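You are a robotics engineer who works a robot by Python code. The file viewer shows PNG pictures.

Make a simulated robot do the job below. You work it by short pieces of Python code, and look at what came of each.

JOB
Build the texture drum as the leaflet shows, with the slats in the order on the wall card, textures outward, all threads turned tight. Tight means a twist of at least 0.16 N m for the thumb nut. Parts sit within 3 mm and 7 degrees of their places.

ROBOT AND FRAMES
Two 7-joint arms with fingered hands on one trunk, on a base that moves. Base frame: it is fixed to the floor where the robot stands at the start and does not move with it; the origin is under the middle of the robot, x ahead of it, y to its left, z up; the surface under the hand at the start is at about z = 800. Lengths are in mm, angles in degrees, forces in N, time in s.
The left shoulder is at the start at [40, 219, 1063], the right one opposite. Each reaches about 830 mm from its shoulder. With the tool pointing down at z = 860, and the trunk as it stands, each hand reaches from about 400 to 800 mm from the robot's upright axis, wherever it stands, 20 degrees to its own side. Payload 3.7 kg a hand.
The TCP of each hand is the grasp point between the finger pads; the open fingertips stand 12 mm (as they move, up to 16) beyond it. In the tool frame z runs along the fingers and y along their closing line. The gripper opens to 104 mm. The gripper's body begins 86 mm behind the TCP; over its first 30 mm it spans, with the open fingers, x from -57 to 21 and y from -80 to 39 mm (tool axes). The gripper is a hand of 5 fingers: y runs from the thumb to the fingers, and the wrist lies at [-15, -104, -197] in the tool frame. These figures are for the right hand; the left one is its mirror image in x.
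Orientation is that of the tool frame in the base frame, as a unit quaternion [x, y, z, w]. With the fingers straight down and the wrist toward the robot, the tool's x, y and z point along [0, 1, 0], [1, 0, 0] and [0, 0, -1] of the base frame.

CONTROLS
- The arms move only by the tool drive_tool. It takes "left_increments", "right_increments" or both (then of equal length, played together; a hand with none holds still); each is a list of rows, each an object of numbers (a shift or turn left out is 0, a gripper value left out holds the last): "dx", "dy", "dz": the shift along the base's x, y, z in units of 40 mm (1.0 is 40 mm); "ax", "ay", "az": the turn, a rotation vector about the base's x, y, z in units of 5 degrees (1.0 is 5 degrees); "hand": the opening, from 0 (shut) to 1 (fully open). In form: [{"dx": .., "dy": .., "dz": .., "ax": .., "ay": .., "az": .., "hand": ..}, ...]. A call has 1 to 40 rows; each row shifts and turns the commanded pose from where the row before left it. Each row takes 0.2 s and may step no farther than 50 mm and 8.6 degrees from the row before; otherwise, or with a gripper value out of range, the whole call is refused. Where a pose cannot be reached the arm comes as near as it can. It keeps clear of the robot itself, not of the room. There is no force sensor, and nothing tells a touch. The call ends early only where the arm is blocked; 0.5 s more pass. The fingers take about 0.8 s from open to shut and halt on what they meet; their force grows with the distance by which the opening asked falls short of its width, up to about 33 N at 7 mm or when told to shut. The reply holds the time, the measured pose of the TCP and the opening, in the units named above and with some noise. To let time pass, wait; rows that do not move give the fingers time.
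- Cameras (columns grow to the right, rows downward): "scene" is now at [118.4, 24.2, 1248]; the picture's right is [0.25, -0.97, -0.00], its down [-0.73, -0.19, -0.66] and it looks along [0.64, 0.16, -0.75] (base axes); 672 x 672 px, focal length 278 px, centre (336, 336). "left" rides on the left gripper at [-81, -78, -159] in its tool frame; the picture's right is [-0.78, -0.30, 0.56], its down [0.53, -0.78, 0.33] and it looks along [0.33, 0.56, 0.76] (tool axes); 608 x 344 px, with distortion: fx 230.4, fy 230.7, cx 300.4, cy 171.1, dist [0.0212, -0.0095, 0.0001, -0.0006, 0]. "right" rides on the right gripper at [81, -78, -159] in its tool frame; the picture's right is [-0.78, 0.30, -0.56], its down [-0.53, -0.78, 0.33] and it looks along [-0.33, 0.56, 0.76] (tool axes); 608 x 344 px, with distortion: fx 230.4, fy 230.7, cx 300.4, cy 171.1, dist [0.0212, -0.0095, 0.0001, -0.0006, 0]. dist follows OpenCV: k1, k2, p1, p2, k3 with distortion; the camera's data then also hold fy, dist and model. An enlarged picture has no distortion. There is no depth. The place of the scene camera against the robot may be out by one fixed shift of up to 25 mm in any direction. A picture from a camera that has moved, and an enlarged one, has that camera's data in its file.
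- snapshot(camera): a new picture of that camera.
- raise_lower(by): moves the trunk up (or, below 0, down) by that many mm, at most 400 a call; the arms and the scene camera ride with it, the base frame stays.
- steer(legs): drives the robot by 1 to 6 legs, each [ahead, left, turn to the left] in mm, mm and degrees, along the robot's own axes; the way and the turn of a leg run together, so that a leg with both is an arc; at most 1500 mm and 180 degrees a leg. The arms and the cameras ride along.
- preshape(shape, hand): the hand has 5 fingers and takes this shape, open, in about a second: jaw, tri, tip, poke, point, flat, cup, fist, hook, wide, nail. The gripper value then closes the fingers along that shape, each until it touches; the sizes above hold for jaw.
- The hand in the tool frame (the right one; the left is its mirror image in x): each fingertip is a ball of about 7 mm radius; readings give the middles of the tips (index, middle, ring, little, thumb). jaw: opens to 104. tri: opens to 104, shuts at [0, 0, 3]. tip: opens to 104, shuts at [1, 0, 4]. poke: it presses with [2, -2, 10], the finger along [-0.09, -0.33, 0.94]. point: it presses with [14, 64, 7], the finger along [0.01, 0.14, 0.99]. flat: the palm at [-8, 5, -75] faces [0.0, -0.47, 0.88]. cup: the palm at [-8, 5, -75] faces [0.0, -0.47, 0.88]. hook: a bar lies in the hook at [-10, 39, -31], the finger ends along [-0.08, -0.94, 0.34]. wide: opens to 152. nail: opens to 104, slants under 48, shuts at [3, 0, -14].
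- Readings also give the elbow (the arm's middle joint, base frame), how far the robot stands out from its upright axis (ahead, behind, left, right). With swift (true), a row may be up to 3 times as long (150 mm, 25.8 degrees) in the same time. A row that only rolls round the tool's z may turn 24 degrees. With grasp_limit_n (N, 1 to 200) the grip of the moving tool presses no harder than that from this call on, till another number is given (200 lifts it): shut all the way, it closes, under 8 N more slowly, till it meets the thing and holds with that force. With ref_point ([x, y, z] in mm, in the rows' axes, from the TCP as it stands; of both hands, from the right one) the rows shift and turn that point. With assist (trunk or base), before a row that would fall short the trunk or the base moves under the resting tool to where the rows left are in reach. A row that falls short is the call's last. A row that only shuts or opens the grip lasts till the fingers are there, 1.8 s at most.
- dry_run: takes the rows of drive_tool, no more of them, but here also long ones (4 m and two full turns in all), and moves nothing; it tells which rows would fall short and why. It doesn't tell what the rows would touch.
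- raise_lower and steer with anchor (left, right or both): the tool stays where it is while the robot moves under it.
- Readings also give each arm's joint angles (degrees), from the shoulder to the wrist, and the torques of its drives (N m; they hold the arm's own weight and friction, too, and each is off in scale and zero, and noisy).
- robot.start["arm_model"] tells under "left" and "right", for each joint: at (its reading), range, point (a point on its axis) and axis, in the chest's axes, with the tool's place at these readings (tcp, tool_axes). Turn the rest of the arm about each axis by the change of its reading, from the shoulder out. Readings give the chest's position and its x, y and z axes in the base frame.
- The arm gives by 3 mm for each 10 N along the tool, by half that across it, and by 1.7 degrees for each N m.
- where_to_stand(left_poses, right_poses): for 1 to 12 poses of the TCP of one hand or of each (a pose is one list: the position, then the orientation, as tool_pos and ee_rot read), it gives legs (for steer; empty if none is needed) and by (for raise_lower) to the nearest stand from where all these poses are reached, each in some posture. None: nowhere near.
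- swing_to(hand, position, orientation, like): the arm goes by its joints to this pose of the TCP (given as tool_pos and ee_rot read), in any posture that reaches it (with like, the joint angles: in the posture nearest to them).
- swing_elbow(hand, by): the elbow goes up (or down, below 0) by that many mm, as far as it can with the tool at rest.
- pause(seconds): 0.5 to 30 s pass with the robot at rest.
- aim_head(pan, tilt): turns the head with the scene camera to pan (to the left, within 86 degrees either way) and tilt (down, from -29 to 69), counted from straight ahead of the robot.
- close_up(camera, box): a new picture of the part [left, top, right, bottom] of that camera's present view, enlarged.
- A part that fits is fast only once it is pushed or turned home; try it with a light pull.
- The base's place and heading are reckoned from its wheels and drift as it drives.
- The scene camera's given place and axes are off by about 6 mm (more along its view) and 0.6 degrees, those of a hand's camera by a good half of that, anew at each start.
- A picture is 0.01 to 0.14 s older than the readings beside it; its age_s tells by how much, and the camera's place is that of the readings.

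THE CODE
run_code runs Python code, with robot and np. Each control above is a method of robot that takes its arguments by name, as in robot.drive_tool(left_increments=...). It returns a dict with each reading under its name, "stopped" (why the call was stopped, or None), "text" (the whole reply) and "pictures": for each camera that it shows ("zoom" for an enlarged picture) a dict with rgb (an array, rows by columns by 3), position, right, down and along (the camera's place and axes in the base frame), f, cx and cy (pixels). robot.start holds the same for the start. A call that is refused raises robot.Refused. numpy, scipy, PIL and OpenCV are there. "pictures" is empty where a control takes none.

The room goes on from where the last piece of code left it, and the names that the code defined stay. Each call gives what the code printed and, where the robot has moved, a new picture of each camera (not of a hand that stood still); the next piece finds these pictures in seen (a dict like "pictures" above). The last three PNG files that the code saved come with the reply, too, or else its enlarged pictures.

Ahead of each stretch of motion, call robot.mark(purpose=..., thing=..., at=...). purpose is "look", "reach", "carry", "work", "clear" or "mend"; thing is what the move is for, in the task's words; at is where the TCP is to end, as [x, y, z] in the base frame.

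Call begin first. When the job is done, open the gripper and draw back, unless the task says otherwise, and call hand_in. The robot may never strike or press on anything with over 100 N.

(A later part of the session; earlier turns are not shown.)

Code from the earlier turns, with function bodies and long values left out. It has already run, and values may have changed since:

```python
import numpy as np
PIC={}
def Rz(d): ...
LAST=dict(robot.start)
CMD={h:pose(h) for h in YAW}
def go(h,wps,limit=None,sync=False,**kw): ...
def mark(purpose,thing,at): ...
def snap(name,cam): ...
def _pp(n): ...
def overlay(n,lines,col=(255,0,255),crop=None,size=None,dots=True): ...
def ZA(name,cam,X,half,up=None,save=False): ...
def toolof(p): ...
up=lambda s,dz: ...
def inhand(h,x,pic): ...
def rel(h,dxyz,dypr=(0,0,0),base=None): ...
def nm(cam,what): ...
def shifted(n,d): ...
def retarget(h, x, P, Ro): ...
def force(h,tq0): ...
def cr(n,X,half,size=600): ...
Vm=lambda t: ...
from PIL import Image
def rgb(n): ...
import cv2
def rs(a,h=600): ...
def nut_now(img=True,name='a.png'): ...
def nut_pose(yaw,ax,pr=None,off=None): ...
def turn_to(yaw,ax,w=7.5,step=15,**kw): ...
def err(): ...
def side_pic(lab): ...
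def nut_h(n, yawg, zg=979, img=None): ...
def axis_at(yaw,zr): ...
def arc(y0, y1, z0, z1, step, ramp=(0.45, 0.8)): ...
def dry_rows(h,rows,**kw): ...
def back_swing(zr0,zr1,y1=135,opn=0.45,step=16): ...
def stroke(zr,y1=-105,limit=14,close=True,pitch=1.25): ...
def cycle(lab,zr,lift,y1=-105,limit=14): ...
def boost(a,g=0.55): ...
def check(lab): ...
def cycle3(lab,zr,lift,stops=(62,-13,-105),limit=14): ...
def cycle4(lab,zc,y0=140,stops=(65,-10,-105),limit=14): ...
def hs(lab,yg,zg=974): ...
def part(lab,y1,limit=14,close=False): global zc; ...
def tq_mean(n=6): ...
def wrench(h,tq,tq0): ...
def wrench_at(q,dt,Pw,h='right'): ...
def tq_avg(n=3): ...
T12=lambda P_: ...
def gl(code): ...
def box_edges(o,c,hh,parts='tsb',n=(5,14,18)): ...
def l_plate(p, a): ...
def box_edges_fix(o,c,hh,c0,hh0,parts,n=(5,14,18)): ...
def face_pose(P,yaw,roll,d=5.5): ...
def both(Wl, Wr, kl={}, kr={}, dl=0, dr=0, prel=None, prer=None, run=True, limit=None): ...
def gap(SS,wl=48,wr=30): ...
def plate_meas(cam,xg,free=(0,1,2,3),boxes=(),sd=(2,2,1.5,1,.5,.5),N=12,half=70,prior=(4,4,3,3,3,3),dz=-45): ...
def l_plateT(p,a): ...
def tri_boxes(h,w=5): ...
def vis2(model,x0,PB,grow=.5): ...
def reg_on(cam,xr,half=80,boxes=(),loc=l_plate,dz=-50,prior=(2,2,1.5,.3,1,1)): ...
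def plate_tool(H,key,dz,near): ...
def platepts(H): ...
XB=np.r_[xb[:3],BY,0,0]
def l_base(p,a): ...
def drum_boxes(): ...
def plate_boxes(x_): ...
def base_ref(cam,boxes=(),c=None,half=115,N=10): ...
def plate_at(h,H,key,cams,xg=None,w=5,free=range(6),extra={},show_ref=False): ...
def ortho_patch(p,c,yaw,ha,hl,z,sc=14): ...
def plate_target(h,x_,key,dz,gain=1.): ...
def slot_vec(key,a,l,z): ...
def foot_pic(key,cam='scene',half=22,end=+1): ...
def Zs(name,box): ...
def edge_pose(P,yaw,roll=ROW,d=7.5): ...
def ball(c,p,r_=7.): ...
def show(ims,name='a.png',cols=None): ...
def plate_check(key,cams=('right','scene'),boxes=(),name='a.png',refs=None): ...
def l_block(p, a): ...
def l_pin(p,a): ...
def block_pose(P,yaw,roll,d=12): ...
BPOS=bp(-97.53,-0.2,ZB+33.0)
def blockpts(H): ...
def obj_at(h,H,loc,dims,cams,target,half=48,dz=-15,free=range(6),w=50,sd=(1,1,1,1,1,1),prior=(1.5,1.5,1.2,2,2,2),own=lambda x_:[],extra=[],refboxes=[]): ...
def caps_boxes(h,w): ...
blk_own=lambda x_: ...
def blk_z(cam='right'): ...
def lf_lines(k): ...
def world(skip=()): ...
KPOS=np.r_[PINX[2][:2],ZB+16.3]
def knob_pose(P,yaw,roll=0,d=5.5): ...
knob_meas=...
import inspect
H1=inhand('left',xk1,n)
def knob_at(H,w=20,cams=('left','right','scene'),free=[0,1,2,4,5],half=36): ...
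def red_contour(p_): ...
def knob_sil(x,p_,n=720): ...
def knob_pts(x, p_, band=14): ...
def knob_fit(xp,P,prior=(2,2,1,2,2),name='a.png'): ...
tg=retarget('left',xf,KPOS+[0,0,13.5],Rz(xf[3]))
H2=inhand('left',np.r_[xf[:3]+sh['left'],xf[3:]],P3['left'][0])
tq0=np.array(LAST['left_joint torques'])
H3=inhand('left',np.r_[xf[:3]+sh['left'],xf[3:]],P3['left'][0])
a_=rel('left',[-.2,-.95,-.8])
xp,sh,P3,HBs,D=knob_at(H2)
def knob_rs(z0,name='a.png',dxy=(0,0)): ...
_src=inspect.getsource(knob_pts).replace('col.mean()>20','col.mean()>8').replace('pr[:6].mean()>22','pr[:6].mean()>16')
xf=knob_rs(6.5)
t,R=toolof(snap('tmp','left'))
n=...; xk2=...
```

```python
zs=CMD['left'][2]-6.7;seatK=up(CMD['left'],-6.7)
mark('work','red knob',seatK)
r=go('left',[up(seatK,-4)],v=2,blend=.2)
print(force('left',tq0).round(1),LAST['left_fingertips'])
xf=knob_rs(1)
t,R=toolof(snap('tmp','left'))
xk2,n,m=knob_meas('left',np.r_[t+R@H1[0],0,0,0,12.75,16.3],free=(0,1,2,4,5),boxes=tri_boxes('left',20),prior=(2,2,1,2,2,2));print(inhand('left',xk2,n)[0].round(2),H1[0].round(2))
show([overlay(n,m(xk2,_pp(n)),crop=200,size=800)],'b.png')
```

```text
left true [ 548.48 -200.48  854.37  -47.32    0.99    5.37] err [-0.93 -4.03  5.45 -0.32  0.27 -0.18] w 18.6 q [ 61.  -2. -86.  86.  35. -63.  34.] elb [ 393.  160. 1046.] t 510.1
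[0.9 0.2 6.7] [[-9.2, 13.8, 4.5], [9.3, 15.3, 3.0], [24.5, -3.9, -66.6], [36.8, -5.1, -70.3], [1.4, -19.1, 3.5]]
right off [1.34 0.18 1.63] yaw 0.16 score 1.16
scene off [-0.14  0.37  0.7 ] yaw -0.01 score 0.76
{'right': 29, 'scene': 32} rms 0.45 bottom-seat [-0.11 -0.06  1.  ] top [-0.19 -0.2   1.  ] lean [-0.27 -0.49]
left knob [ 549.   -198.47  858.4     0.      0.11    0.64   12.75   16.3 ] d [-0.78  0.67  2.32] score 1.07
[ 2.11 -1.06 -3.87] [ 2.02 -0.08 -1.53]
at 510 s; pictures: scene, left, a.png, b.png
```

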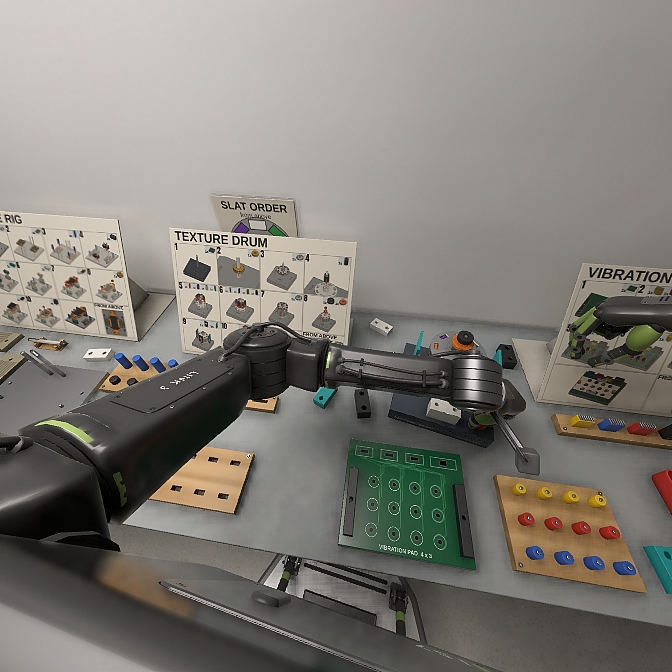

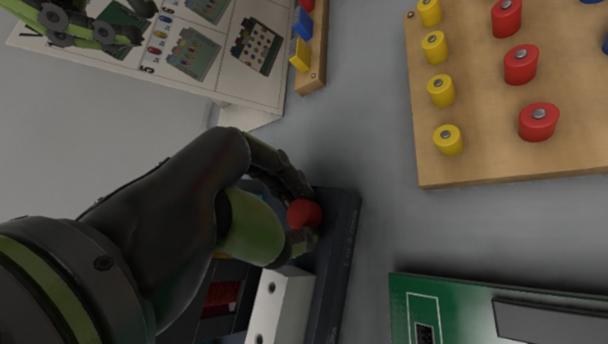

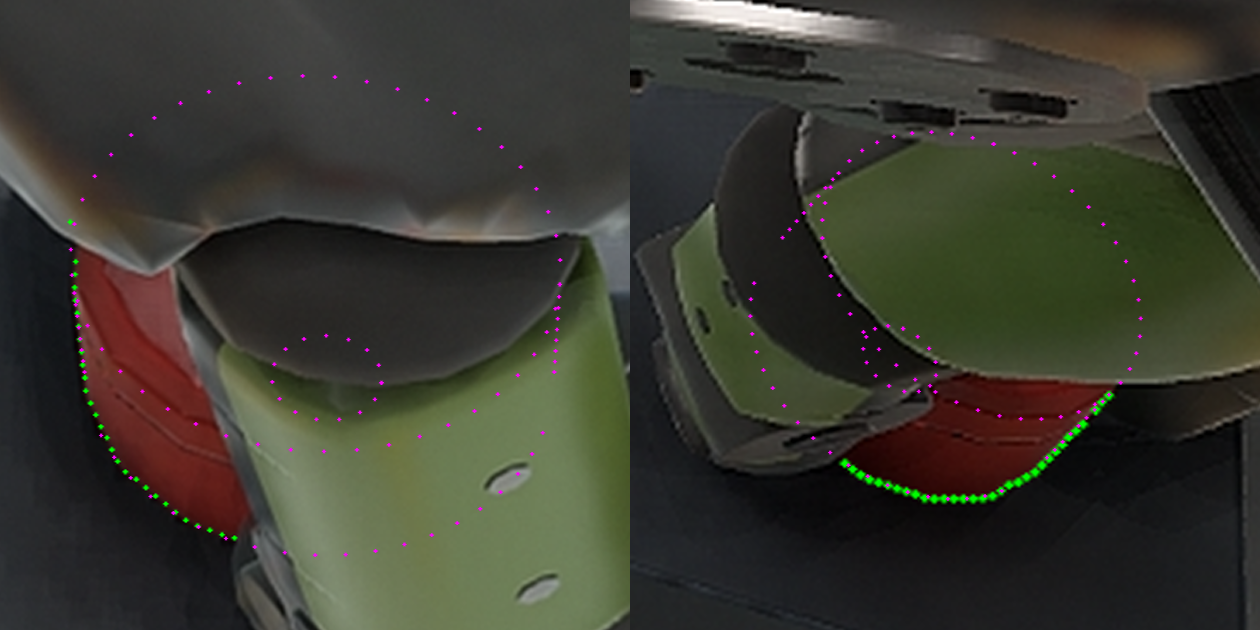

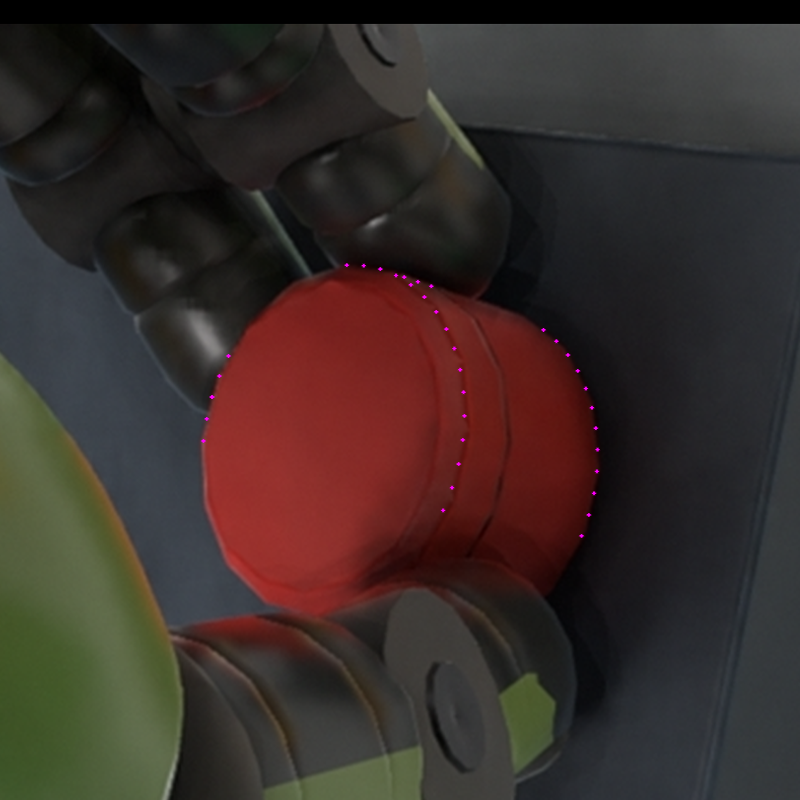

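```python
mark('work','red knob',seatK)
r=go('left',[up(seatK,-8.5)],v=2.3,blend=.2)
print(force('left',tq0).round(1),LAST['left_fingertips'])
xf=knob_rs(0)
t,R=toolof(snap('tmp','left'))
xk2,n,m=knob_meas('left',np.r_[t+R@[2.1,-1,-3.9],0,0,0,12.75,16.3],free=(0,1,2,4,5),boxes=tri_boxes('left',20),prior=(2,2,1,2,2,2));print(inhand('left',xk2,n)[0].round(2),H1[0].round(2))
show([overlay(n,m(xk2,_pp(n)),crop=200,size=800)],'b.png')
```

```text
left true [ 547.34 -200.68  852.76  -47.46    1.18    5.32] err [-2.07 -4.22  8.34 -0.47  0.46 -0.24] w 18.7 q [ 60.  -2. -86.  86.  35. -62.  34.] elb [ 392.  162. 1049.] t 510.8
[-1.8  5.  13.9] [[-9.2, 13.8, 4.5], [9.2, 14.0, 3.3], [24.5, -3.9, -66.6], [36.8, -5.1, -70.3], [1.4, -19.1, 3.5]]
right off [1.27 0.36 1.56] yaw 0.15 score 1.15
scene off [-0.19  0.28  0.71] yaw 0.03 score 0.78
{'right': 28, 'scene': 30} rms 0.3 bottom-seat [-0.16 -0.03  0.86] top [-0.21 -0.13  0.86] lean [-0.17 -0.36]
left knob [ 546.72 -198.6   856.39    0.     -0.31  -11.64   12.75   16.3 ] d [-1.16  0.1  -0.42] score 1.11
[ 1.28 -1.87 -3.57] [ 2.02 -0.08 -1.53]
at 511 s; pictures: scene, a.png, b.png
```

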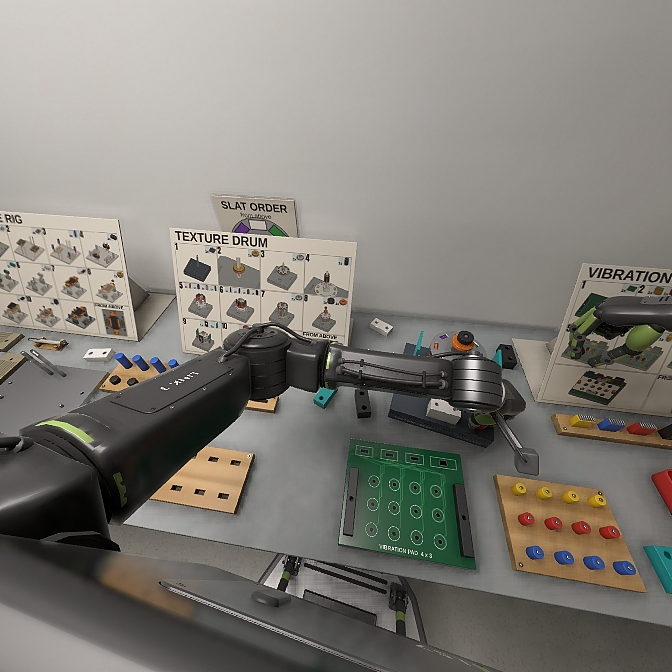

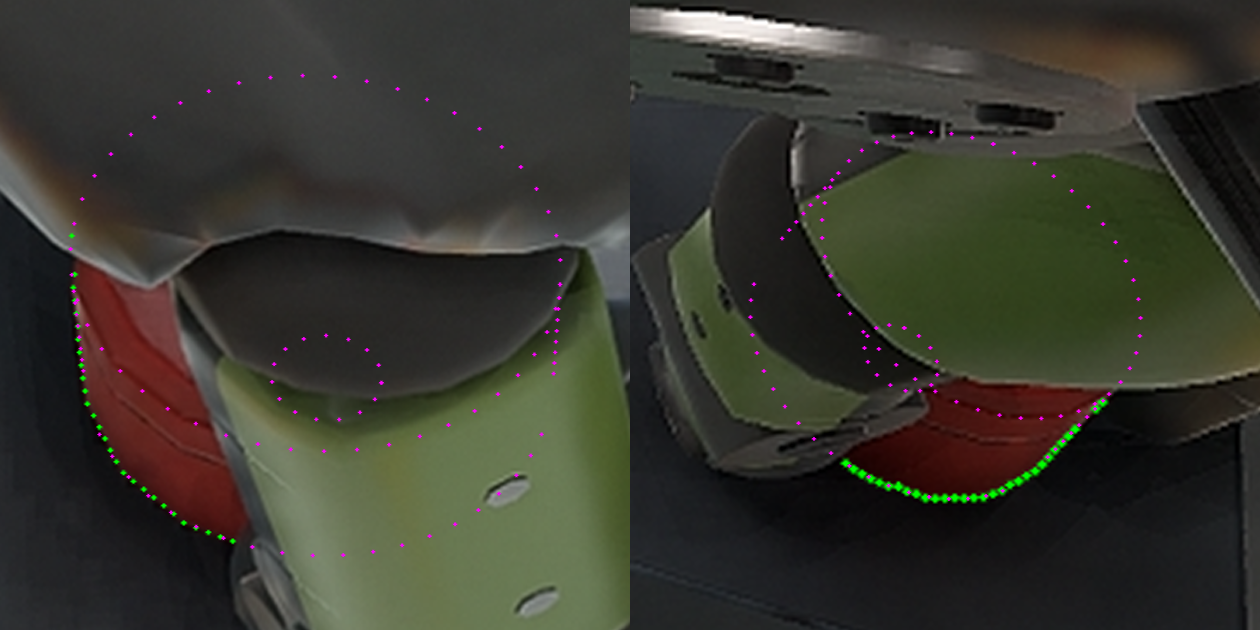

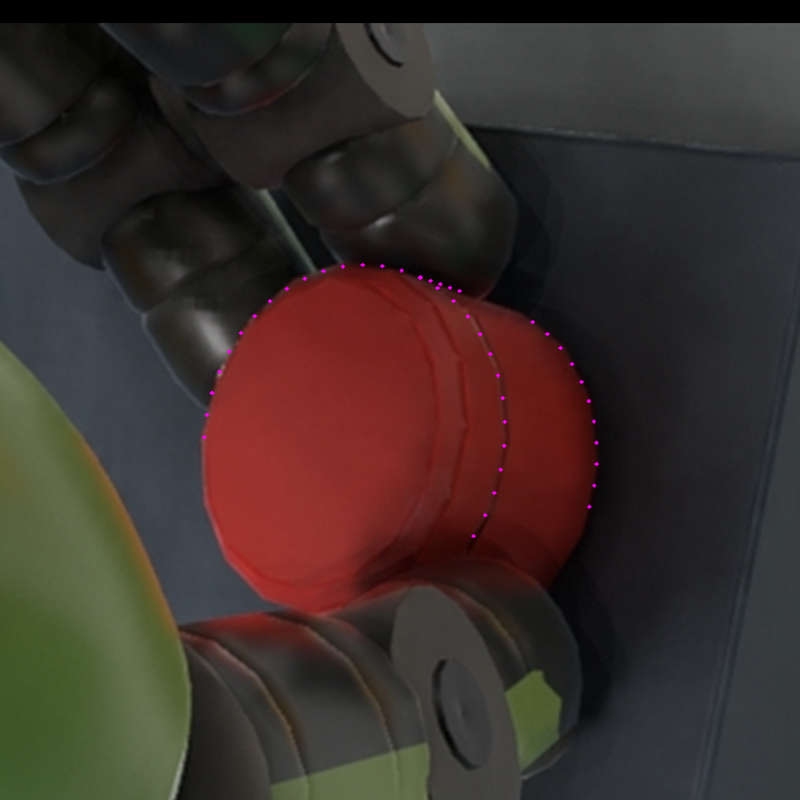

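```python
mark('work','red knob',up(seatK,3))
r=go('left',[up(seatK,3)],v=3,blend=.2)
print(force('left',tq0).round(1),LAST['left_fingertips'])
xf=knob_rs(2)
t,R=toolof(snap('tmp','left'))
xk2,n,m=knob_meas('left',np.r_[t+R@[2.1,-1,-3.],0,0,0,12.75,16.3],free=(0,1,2),boxes=tri_boxes('left',20),prior=(2,2,1,2,2,2));print(inhand('left',xk2,n)[0].round(2),H1[0].round(2))
show([overlay(n,m(xk2,_pp(n)),crop=200,size=800)],'b.png')
```

```text
left true [ 547.52 -200.43  855.11  -47.34    0.75    5.29] err [-1.89 -3.97 -0.82 -0.34  0.03 -0.26] w 17.9 q [ 61.  -2. -86.  87.  36. -63.  34.] elb [ 391.  160. 1050.] t 511.8
[ 2.7 -3.1 -4.9] [[-8.4, 15.1, 3.8], [9.5, 14.9, 4.2], [24.5, -3.9, -66.6], [36.8, -5.1, -70.3], [-0.2, -17.1, 2.5]]
right off [ 1.57 -0.2   1.18] yaw 0.19 score 1.15
scene off [-0.07  0.42  0.7 ] yaw 0.01 score 0.75
{'right': 30, 'scene': 32} rms 0.39 bottom-seat [-0.05 -0.14  0.83] top [-0.07 -0.23  0.83] lean [-0.06 -0.34]
left knob [ 548.82 -198.82  857.27    0.      0.      0.     12.75   16.3 ] d [ 0.67 -0.39 -1.  ] score 1.06
[ 2.24 -0.27 -1.97] [ 2.02 -0.08 -1.53]
at 512 s; pictures: scene, a.png, b.png
```

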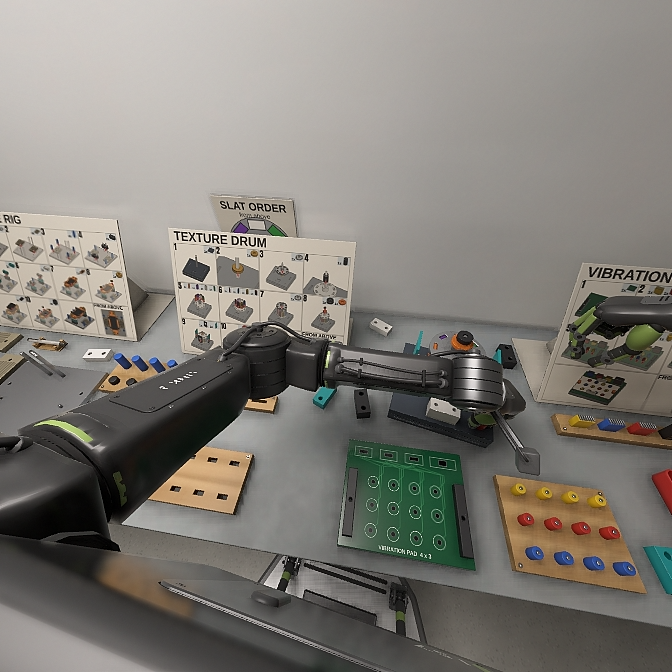

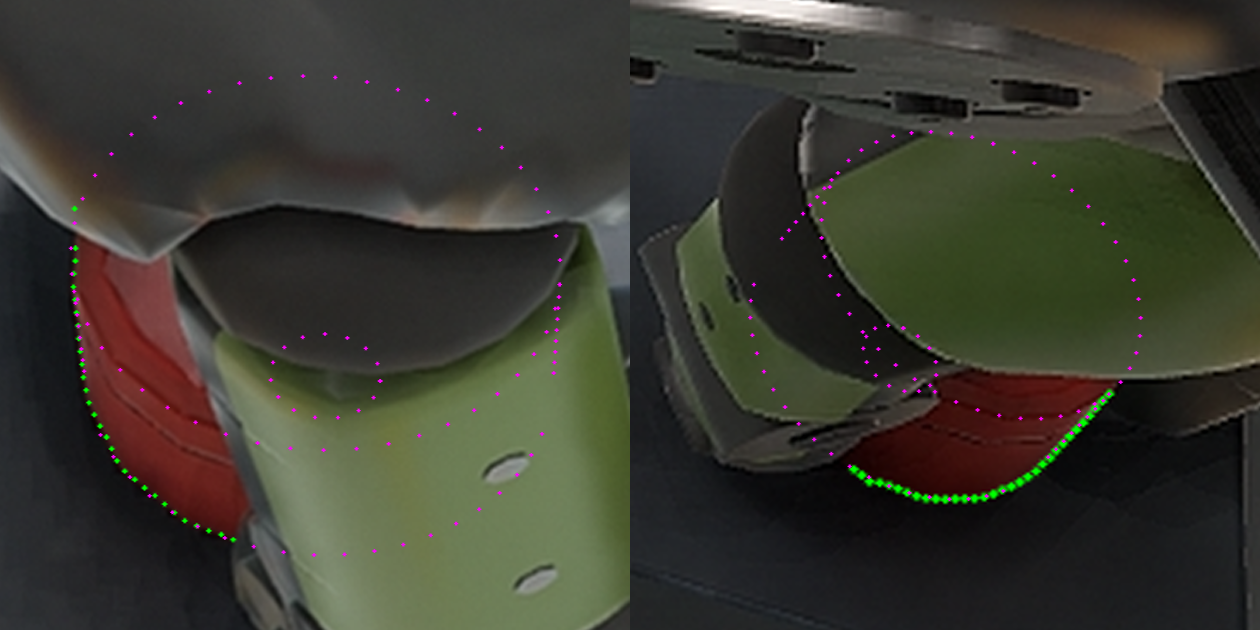

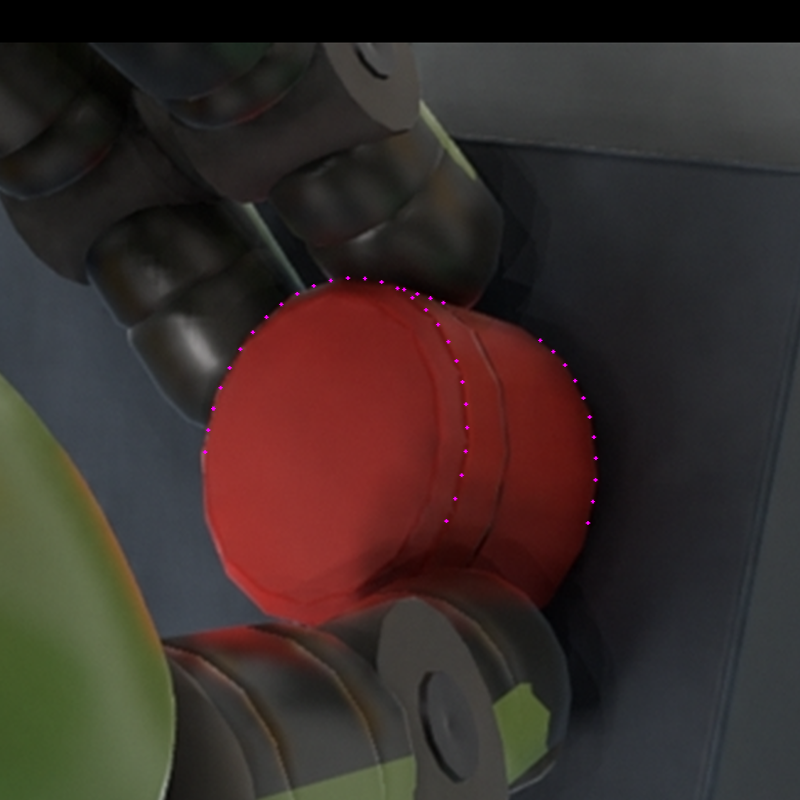

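```python
mark('work','red knob',up(seatK,5.5))
r=go('left',[up(seatK,5.5)],v=1.5,blend=.2)
print(force('left',tq0).round(1),LAST['left_fingertips'])
xf=knob_rs(2)
t,R=toolof(snap('tmp','left'))
xk2,n,m=knob_meas('left',np.r_[t+R@[2.1,-.3,-1.5],0,0,0,12.75,16.3],free=(0,1,2),boxes=tri_boxes('left',20),prior=(2,2,1,2,2,2));print(inhand('left',xk2,n)[0].round(2),H1[0].round(2))
show([overlay(n,m(xk2,_pp(n)),crop=200,size=800)],'b.png')
```

```text
left true [ 547.59 -199.34  859.5   -47.37    0.98    5.28] err [-1.82 -2.88  1.08 -0.37  0.26 -0.28] w 17.4 q [ 61.  -2. -86.  87.  36. -64.  34.] elb [ 393.  164. 1048.] t 512.6
[-0.8  0.1 -0.7] [[-9.0, 14.6, 3.8], [9.5, 14.9, 4.2], [24.5, -3.9, -66.6], [36.8, -5.1, -70.3], [-0.2, -17.1, 2.5]]
right off [ 1.09 -1.46  0.44] yaw -0.08 score 1.14
scene off [-0.23  0.34  0.67] yaw -0.04 score 0.7
{'right': 32, 'scene': 35} rms 1.05 bottom-seat [-0.7   0.13  6.92] top [-0.18  0.35  6.91] lean [1.83 0.78]
left knob [ 548.28 -197.85  862.27    0.      0.      0.     12.75   16.3 ] d [-0.53 -0.08  1.08] score 1.06
[ 1.76 -0.58 -2.62] [ 2.02 -0.08 -1.53]
at 513 s; pictures: scene, left, a.png, b.png
```

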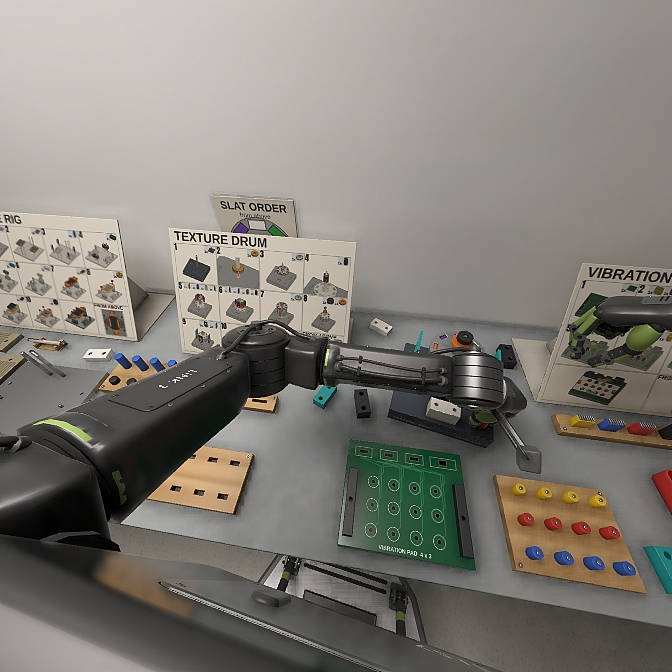

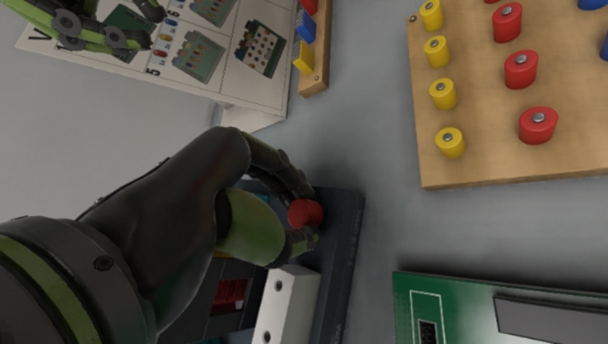

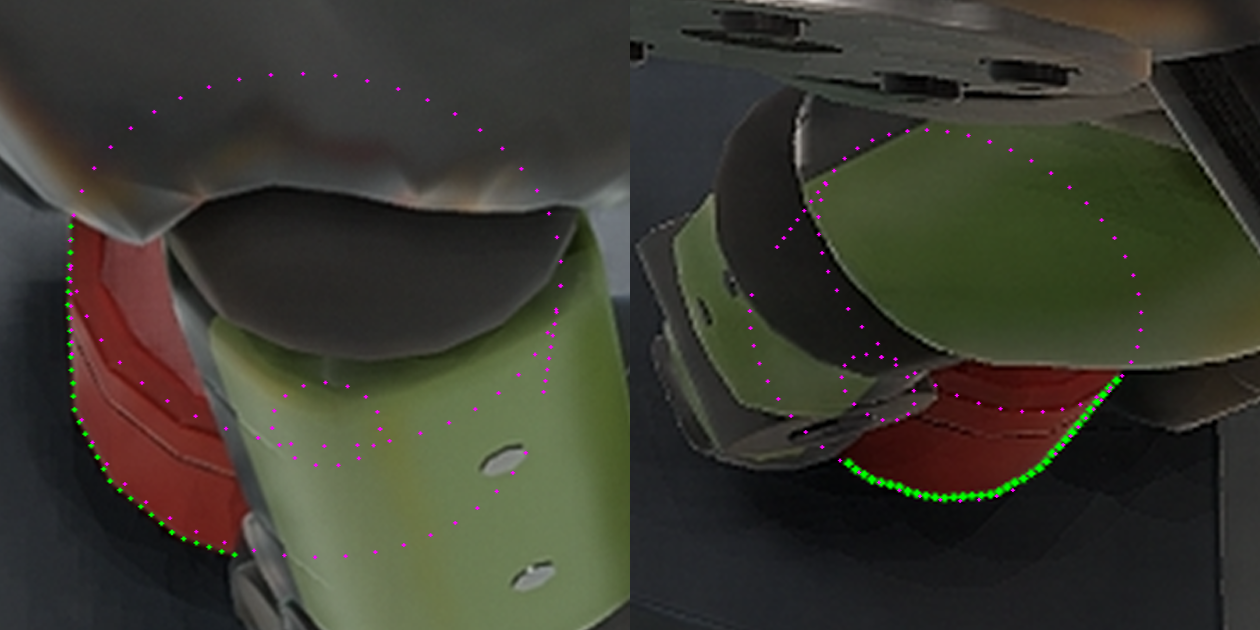

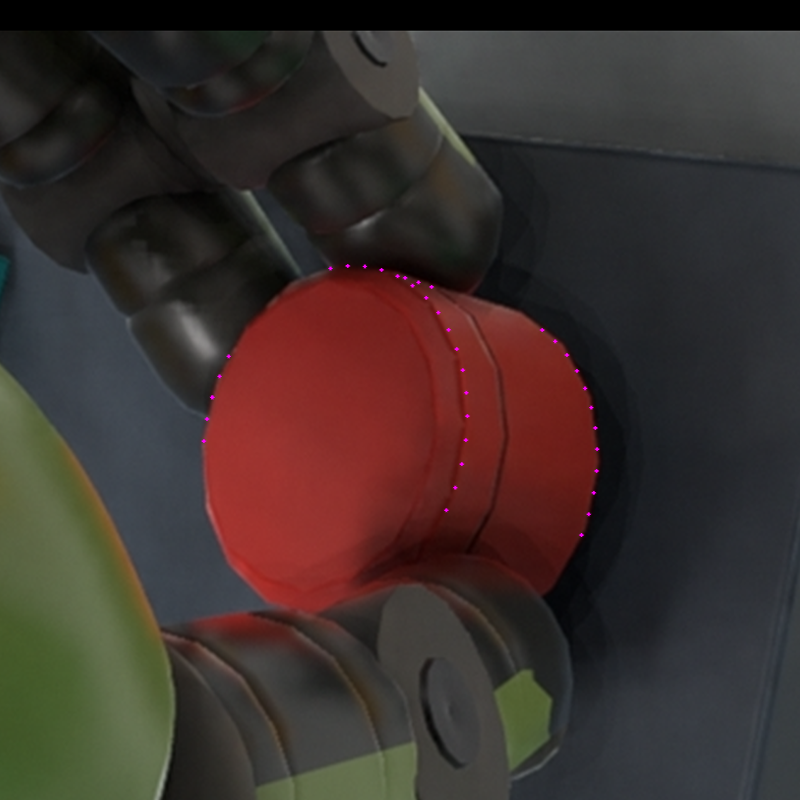

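```python
import linecache
ks=sorted([k for k in linecache.cache if str(k).startswith('code')],key=lambda k:int(k[4:]) if k[4:].isdigit() else -1)
print(ks[:3],ks[-3:],len(ks))
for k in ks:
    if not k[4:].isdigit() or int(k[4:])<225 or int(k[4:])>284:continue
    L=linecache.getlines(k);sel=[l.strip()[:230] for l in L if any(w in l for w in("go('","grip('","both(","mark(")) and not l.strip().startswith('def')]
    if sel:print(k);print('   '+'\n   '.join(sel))
```

```text
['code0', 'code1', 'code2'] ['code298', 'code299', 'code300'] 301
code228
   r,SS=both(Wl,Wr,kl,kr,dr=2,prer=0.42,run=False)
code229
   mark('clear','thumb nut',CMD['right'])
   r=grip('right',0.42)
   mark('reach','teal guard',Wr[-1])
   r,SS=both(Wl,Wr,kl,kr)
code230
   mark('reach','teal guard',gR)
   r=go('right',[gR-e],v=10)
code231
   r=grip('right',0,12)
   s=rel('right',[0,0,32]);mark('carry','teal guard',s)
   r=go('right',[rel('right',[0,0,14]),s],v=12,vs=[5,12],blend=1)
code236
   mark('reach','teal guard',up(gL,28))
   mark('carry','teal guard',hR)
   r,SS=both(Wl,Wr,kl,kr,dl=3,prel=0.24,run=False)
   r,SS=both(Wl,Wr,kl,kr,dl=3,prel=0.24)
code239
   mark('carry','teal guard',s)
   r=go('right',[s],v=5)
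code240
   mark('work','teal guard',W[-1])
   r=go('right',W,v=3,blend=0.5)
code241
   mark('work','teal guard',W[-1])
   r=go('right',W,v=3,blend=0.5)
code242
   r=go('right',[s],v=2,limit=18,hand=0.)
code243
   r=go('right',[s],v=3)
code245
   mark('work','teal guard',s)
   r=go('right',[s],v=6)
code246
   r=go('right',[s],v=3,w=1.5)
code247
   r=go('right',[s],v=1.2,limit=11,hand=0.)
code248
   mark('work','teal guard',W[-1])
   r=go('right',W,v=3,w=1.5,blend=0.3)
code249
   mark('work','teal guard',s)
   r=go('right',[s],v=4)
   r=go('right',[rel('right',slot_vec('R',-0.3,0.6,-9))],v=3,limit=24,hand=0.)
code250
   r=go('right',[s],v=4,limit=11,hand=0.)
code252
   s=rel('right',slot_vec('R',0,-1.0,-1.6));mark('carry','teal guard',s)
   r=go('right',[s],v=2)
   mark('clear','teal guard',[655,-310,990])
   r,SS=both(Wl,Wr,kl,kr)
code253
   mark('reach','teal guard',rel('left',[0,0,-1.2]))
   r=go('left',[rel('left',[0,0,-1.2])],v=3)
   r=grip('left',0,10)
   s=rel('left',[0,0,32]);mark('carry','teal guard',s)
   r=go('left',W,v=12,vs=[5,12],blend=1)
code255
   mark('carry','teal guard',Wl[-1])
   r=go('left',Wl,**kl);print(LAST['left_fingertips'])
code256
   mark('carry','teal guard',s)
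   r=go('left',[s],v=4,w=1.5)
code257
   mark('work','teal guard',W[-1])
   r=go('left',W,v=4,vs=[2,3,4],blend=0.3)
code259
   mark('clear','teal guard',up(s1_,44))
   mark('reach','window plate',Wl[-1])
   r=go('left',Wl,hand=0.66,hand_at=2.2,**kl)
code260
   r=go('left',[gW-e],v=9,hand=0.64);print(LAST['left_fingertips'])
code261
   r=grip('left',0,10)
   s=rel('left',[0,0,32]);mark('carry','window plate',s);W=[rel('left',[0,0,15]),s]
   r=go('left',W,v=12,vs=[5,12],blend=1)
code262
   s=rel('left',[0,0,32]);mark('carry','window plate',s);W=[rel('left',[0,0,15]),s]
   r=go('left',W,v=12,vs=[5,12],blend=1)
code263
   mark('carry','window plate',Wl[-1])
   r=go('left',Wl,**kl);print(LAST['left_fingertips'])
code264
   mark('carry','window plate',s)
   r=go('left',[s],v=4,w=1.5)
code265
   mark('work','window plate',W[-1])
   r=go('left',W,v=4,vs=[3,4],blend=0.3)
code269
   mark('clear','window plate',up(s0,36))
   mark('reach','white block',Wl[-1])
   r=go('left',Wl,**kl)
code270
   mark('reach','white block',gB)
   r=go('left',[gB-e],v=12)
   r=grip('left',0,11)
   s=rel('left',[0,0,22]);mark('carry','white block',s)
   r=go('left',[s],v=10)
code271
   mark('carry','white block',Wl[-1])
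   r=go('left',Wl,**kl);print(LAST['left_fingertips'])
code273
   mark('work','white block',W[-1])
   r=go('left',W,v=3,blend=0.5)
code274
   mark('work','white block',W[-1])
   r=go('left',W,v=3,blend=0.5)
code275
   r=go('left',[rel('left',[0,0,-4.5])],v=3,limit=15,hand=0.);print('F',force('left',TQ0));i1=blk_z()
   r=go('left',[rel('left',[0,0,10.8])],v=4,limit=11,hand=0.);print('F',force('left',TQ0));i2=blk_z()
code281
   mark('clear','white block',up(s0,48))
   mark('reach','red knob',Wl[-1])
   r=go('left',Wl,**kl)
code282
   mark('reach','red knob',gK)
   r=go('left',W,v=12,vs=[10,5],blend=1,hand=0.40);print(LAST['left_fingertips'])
at 513 s; pictures: none, as the robot has not moved
```

```python
Image.fromarray(PIC['lf_a']['rgb']).save('a.png')
ims=[cr(n,BPOS-[0,20,15],32,620) for n in('r524ob','r526ob','r528ob')]
show(ims,'b.png')
print([k for k in PIC if not k[1:4].isdigit() and not k[1:3].isdigit()][:200])
```

```text
['r0base', 'l0base', 's0base', 'l0card', 's0card', 's0r', 'l0b', 'r0b', 's0b', 's0slat', 's0plate', 's0d1', 's0d2', 'r1b', 'l1b', 's1b', 'l2card', 'tmp', 's2lf', 's2left', 'l2wb', 's2hand', 's3hand', 's3handr', 's4hand', 'r4base', 'l4d', 'ref_lf', 'ref_lf1', 'ref_lf2', 'ref_pcb', 'v4l', 'v4l_0', 'v4l_1', 'v4l_2', 'v4l_3', 'v4r', 'v4r_0', 'v4r_1', 'v4r_2', 'v4r_3', 'v4r_4', 'v5s', 'v5s_0', 'v5s_1', 'v5s_2', 'v5l', 'v5l_0', 'v5l_1', 'v5l_2', 'v5l_3', 'v5l_4', 'v5l_5', 'v5r', 'v5r_0', 's5base', 'r5base', 'l5base', 'ref_v', 's5w', 's5sp', 'l5w', 'l5sp', 's5f', 'r5f', 's5fl', 'r6w', 'l6w', 's6w', 's6base', 'r6base', 's6w2', 'r7w', 's7w', 'r8w', 'l8w', 's8w', 'r8w2', 'r8base', 'r9w', 'Lblk1', 'Lpl1', 'Spl1', 'Snut1', 'Rthr1', 'Sthr1', 'Lkn1', 'w2s', 'w2s_0', 'w2s_1', 'w2s_2', 'w2l', 'w2l_0', 'w2r', 'w2r_0', 'w2r_1', 'Lw2', 'Sw2', 'Lk2', 'Sk2', 'Lw3',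 'Sw3', 'Lw4', 'Sw4', 'Lw5', 'Sw5', 'Lw6', 'Sw6', 'Rn2', 'Rn3', 'Ln3', 'S_n0', 'R_n0', 'L_n0', 'Sz_n0', 'Rz_n0', 'Lz_n0', 'Lz_n1', 'Sn_a90', 'Ln_a90', 'Sn_a30', 'Ln_a30', 'Sn_a-35', 'Ln_a-35', 'Sn_a-105', 'Ln_a-105', 'Sn_b135', 'Ln_b135', 'Sn_b-105', 'Ln_b-105', 'Sn_c', 'Ln_c', 'Sn_d', 'Ln_d', 'Sn_e62', 'Ln_e62', 'Sn_e37', 'Ln_e37', 'Sn_e-38', 'Ln_e-38', 'Sn_e-105', 'Ln_e-105', 'Sn_f65', 'Ln_f65', 'Sn_f65b', 'Ln_f65b', 'Sn_f20', 'Ln_f20', 'Sn_f-55', 'Ln_f-55', 'Sn_f-100', 'Ln_f-100', 'Sn_g55', 'Ln_g55', 'Sn_h76', 'Ln_h76', 'Sn_h54', 'Ln_h54', 'Sn_h36', 'Ln_h36', 'Sn_i16', 'Ln_i16', 'Sn_i3', 'Ln_i3', 'Sn_i-9', 'Ln_i-9', 'Spl2', 'Sn_final', 'Ln_final', 'Lq', 'Sq', 'lf_a', 'lf_b', 'lf_c', 'Sk']
at 513 s; pictures: a.png, b.png
```

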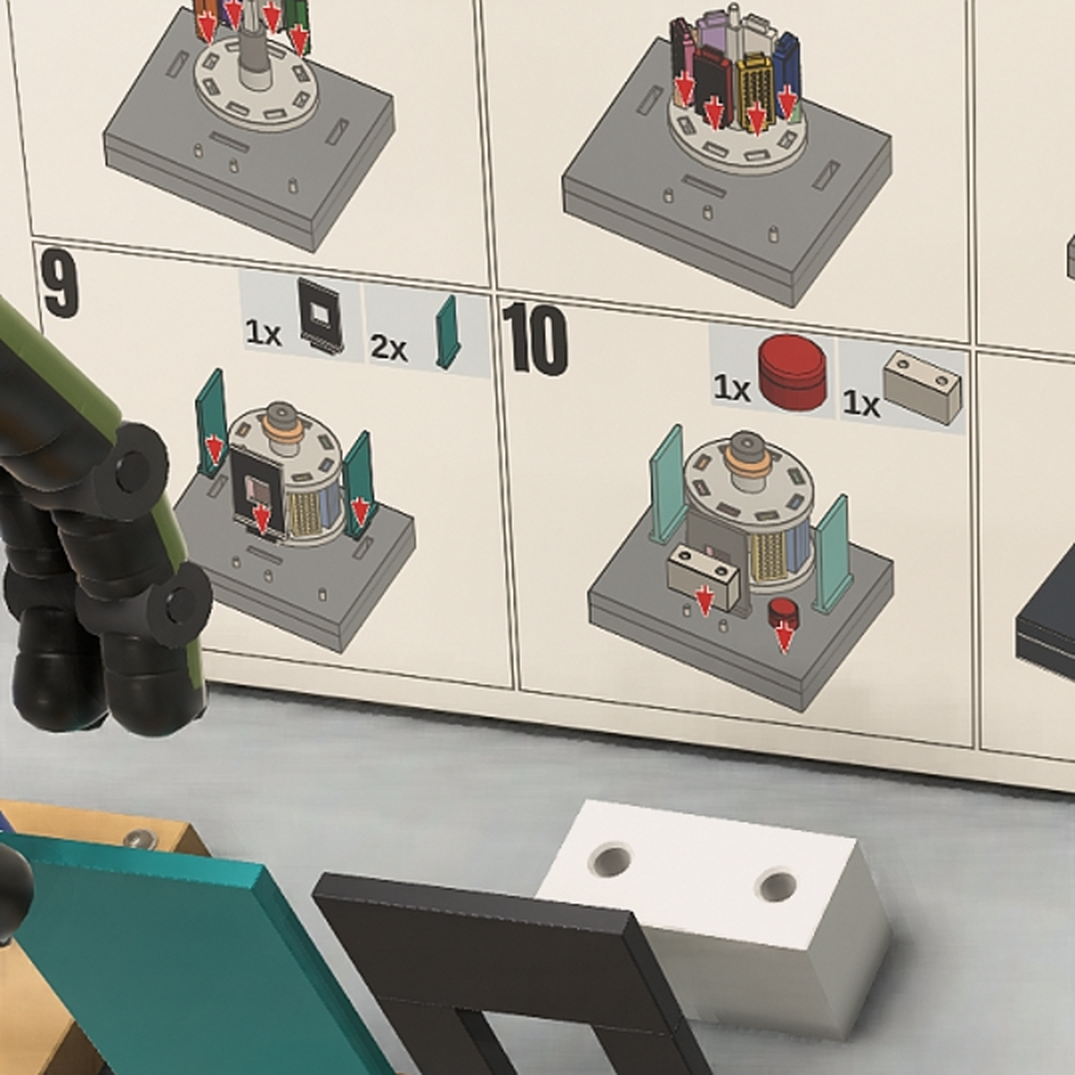

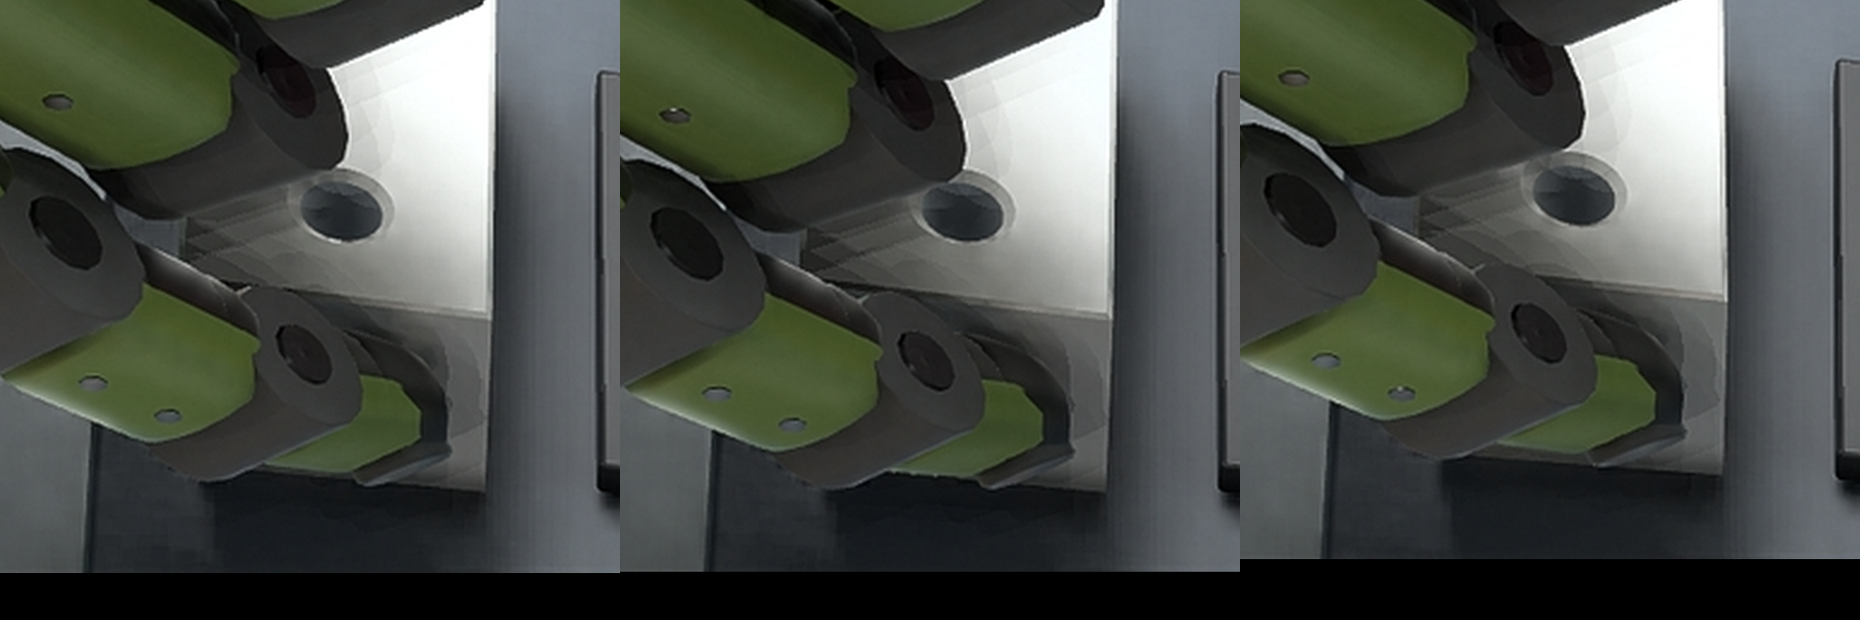

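```python
A,B_=PIC['r526ob'],PIC['r528ob']
for p in(PIC['r524ob'],A,B_):print(p['f'],p['cx'],p['cy'],p['rgb'].shape,np.round(p['along'],4),np.round(p['position'],2))
def same_view(p,q):
    s=q['f']/p['f'];M=np.array([[s,0,q['cx']-s*p['cx']],[0,s,q['cy']-s*p['cy']]]);return cv2.warpAffine(p['rgb'],M,q['rgb'].shape[1::-1],flags=cv2.INTER_CUBIC)
a=A['rgb'];b=same_view(B_,A)
d=np.dstack([a[...,1],b[...,1],b[...,1]]);Image.fromarray(boost(d,.7)).save('a.png')
```

```text
2843.610197368421 2541.951480263158 1246.6090460526316 (830, 1459, 3) [ 0.5   0.37 -0.79] [ 558.3 -346.3 1157.1]
2850.5692434210528 2544.8310855263157 1246.6090460526316 (830, 1459, 3) [ 0.5   0.37 -0.79] [ 558.3 -345.9 1157.1]
2847.2097039473683 2550.8302631578945 1250.9284539473683 (830, 1459, 3) [ 0.5   0.37 -0.79] [ 558.9 -345.1 1157.2]
at 513 s; pictures: a.png
```

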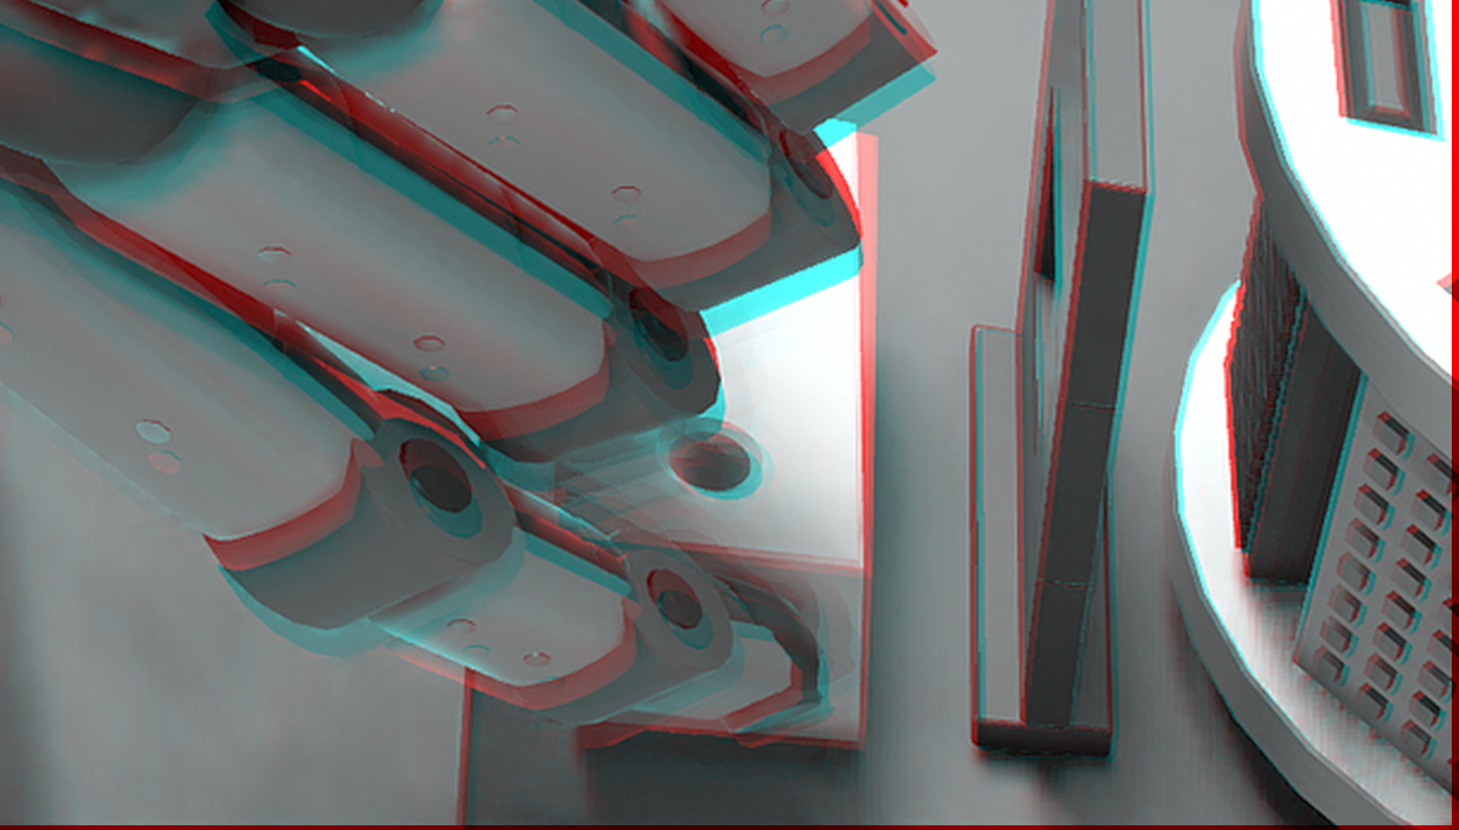

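```python
mark('mend','red knob',up(seatK,15.5))
r=go('left',[up(seatK,15.5)],v=4,blend=.2)
print(force('left',tq0).round(1),LAST['left_fingertips'])
xf=knob_rs(16)
```

```text
left true [ 547.99 -199.05  869.63  -47.26    0.8     5.45] err [-1.42 -2.6   1.21 -0.26  0.08 -0.11] w 17.4 q [ 64.  -2. -87.  88.  38. -64.  36.] elb [ 397.  164. 1063.] t 513.7
[-0.3  0.1 -0.4] [[-7.7, 15.1, 2.9], [9.5, 14.9, 4.2], [24.5, -3.9, -66.6], [36.8, -5.1, -70.3], [-0.2, -17.1, 2.5]]
right off [ 1.8  -1.26  0.94] yaw 0.24 score 1.15
scene off [0.36 0.4  0.08] yaw 0.09 score 0.63
{'right': 33, 'scene': 32} rms 0.61 bottom-seat [ 0.69 -0.28 15.54] top [ 0.74 -0.6  15.53] lean [ 0.16 -1.1 ]
at 514 s; pictures: scene, left, a.png
```

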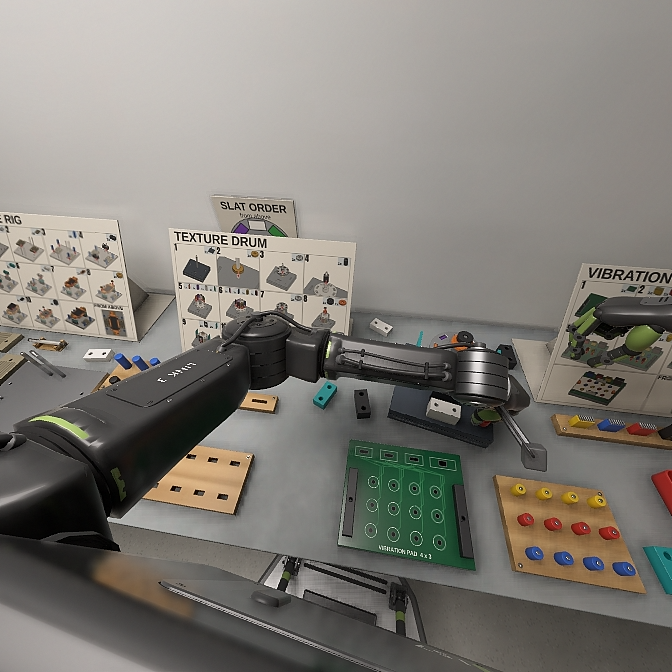

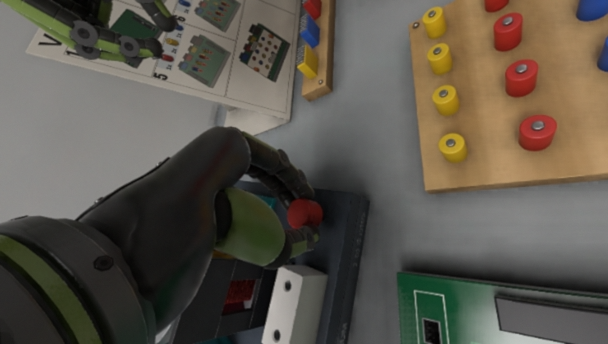

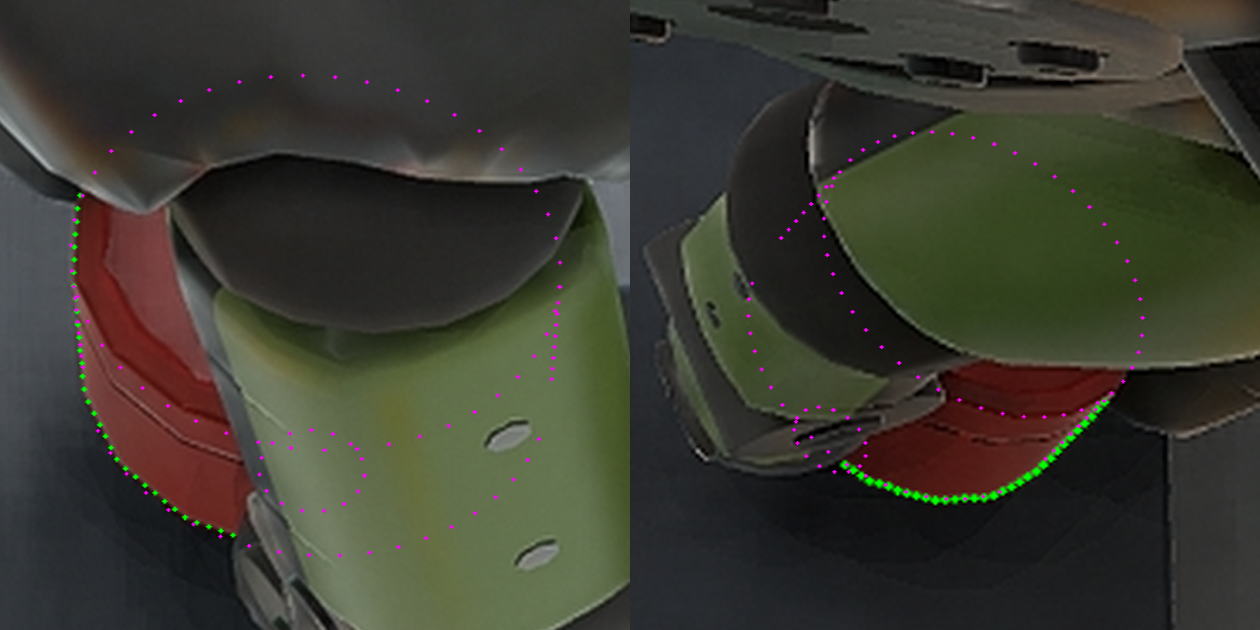

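```python
seatK=seatK+[-.2,.1,0,0,0,0]
mark('mend','red knob',seatK)
r=go('left',[up(seatK,14),up(seatK,6)],v=2,blend=.2)
F=force('left',tq0);print(F.round(1))
if F[2]<3:
    mark('work','red knob',seatK)
    r=go('left',[up(seatK,-9)],v=2.5,blend=.2)
    print(force('left',tq0).round(1),LAST['left_fingertips'])
xf=knob_rs(1)
ZA('kp','right',KPOS-[0,0,10],45)
```

```text
left true [ 547.74 -199.15  859.11  -47.31    0.73    5.44] err [-1.47 -2.8   0.19 -0.32  0.01 -0.12] w 17.4 q [ 63.  -2. -87.  87.  37. -62.  36.] elb [ 396.  162. 1056.] t 515.1
[-0.3 -0.1 -0.1]
left true [ 548.11 -200.23  852.78  -47.37    1.27    5.43] err [-1.1  -3.87  8.86 -0.37  0.55 -0.12] w 19.2 q [ 62.  -2. -88.  86.  36. -61.  35.] elb [ 392.  163. 1055.] t 516.5
[-2.6  3.2 14.4] [[-7.8, 14.0, 4.0], [9.5, 14.5, 3.1], [24.5, -3.9, -66.6], [36.8, -5.1, -70.3], [1.0, -19.5, 2.3]]
right off [0.65 0.26 1.12] yaw 0.12 score 1.14
scene off [-0.13  0.34  0.77] yaw 0.04 score 0.78
{'right': 29, 'scene': 29} rms 0.36 bottom-seat [-0.24  0.    1.06] top [-0.37 -0.07  1.06] lean [-0.43 -0.25]
at 517 s; pictures: scene, left, a.png
```

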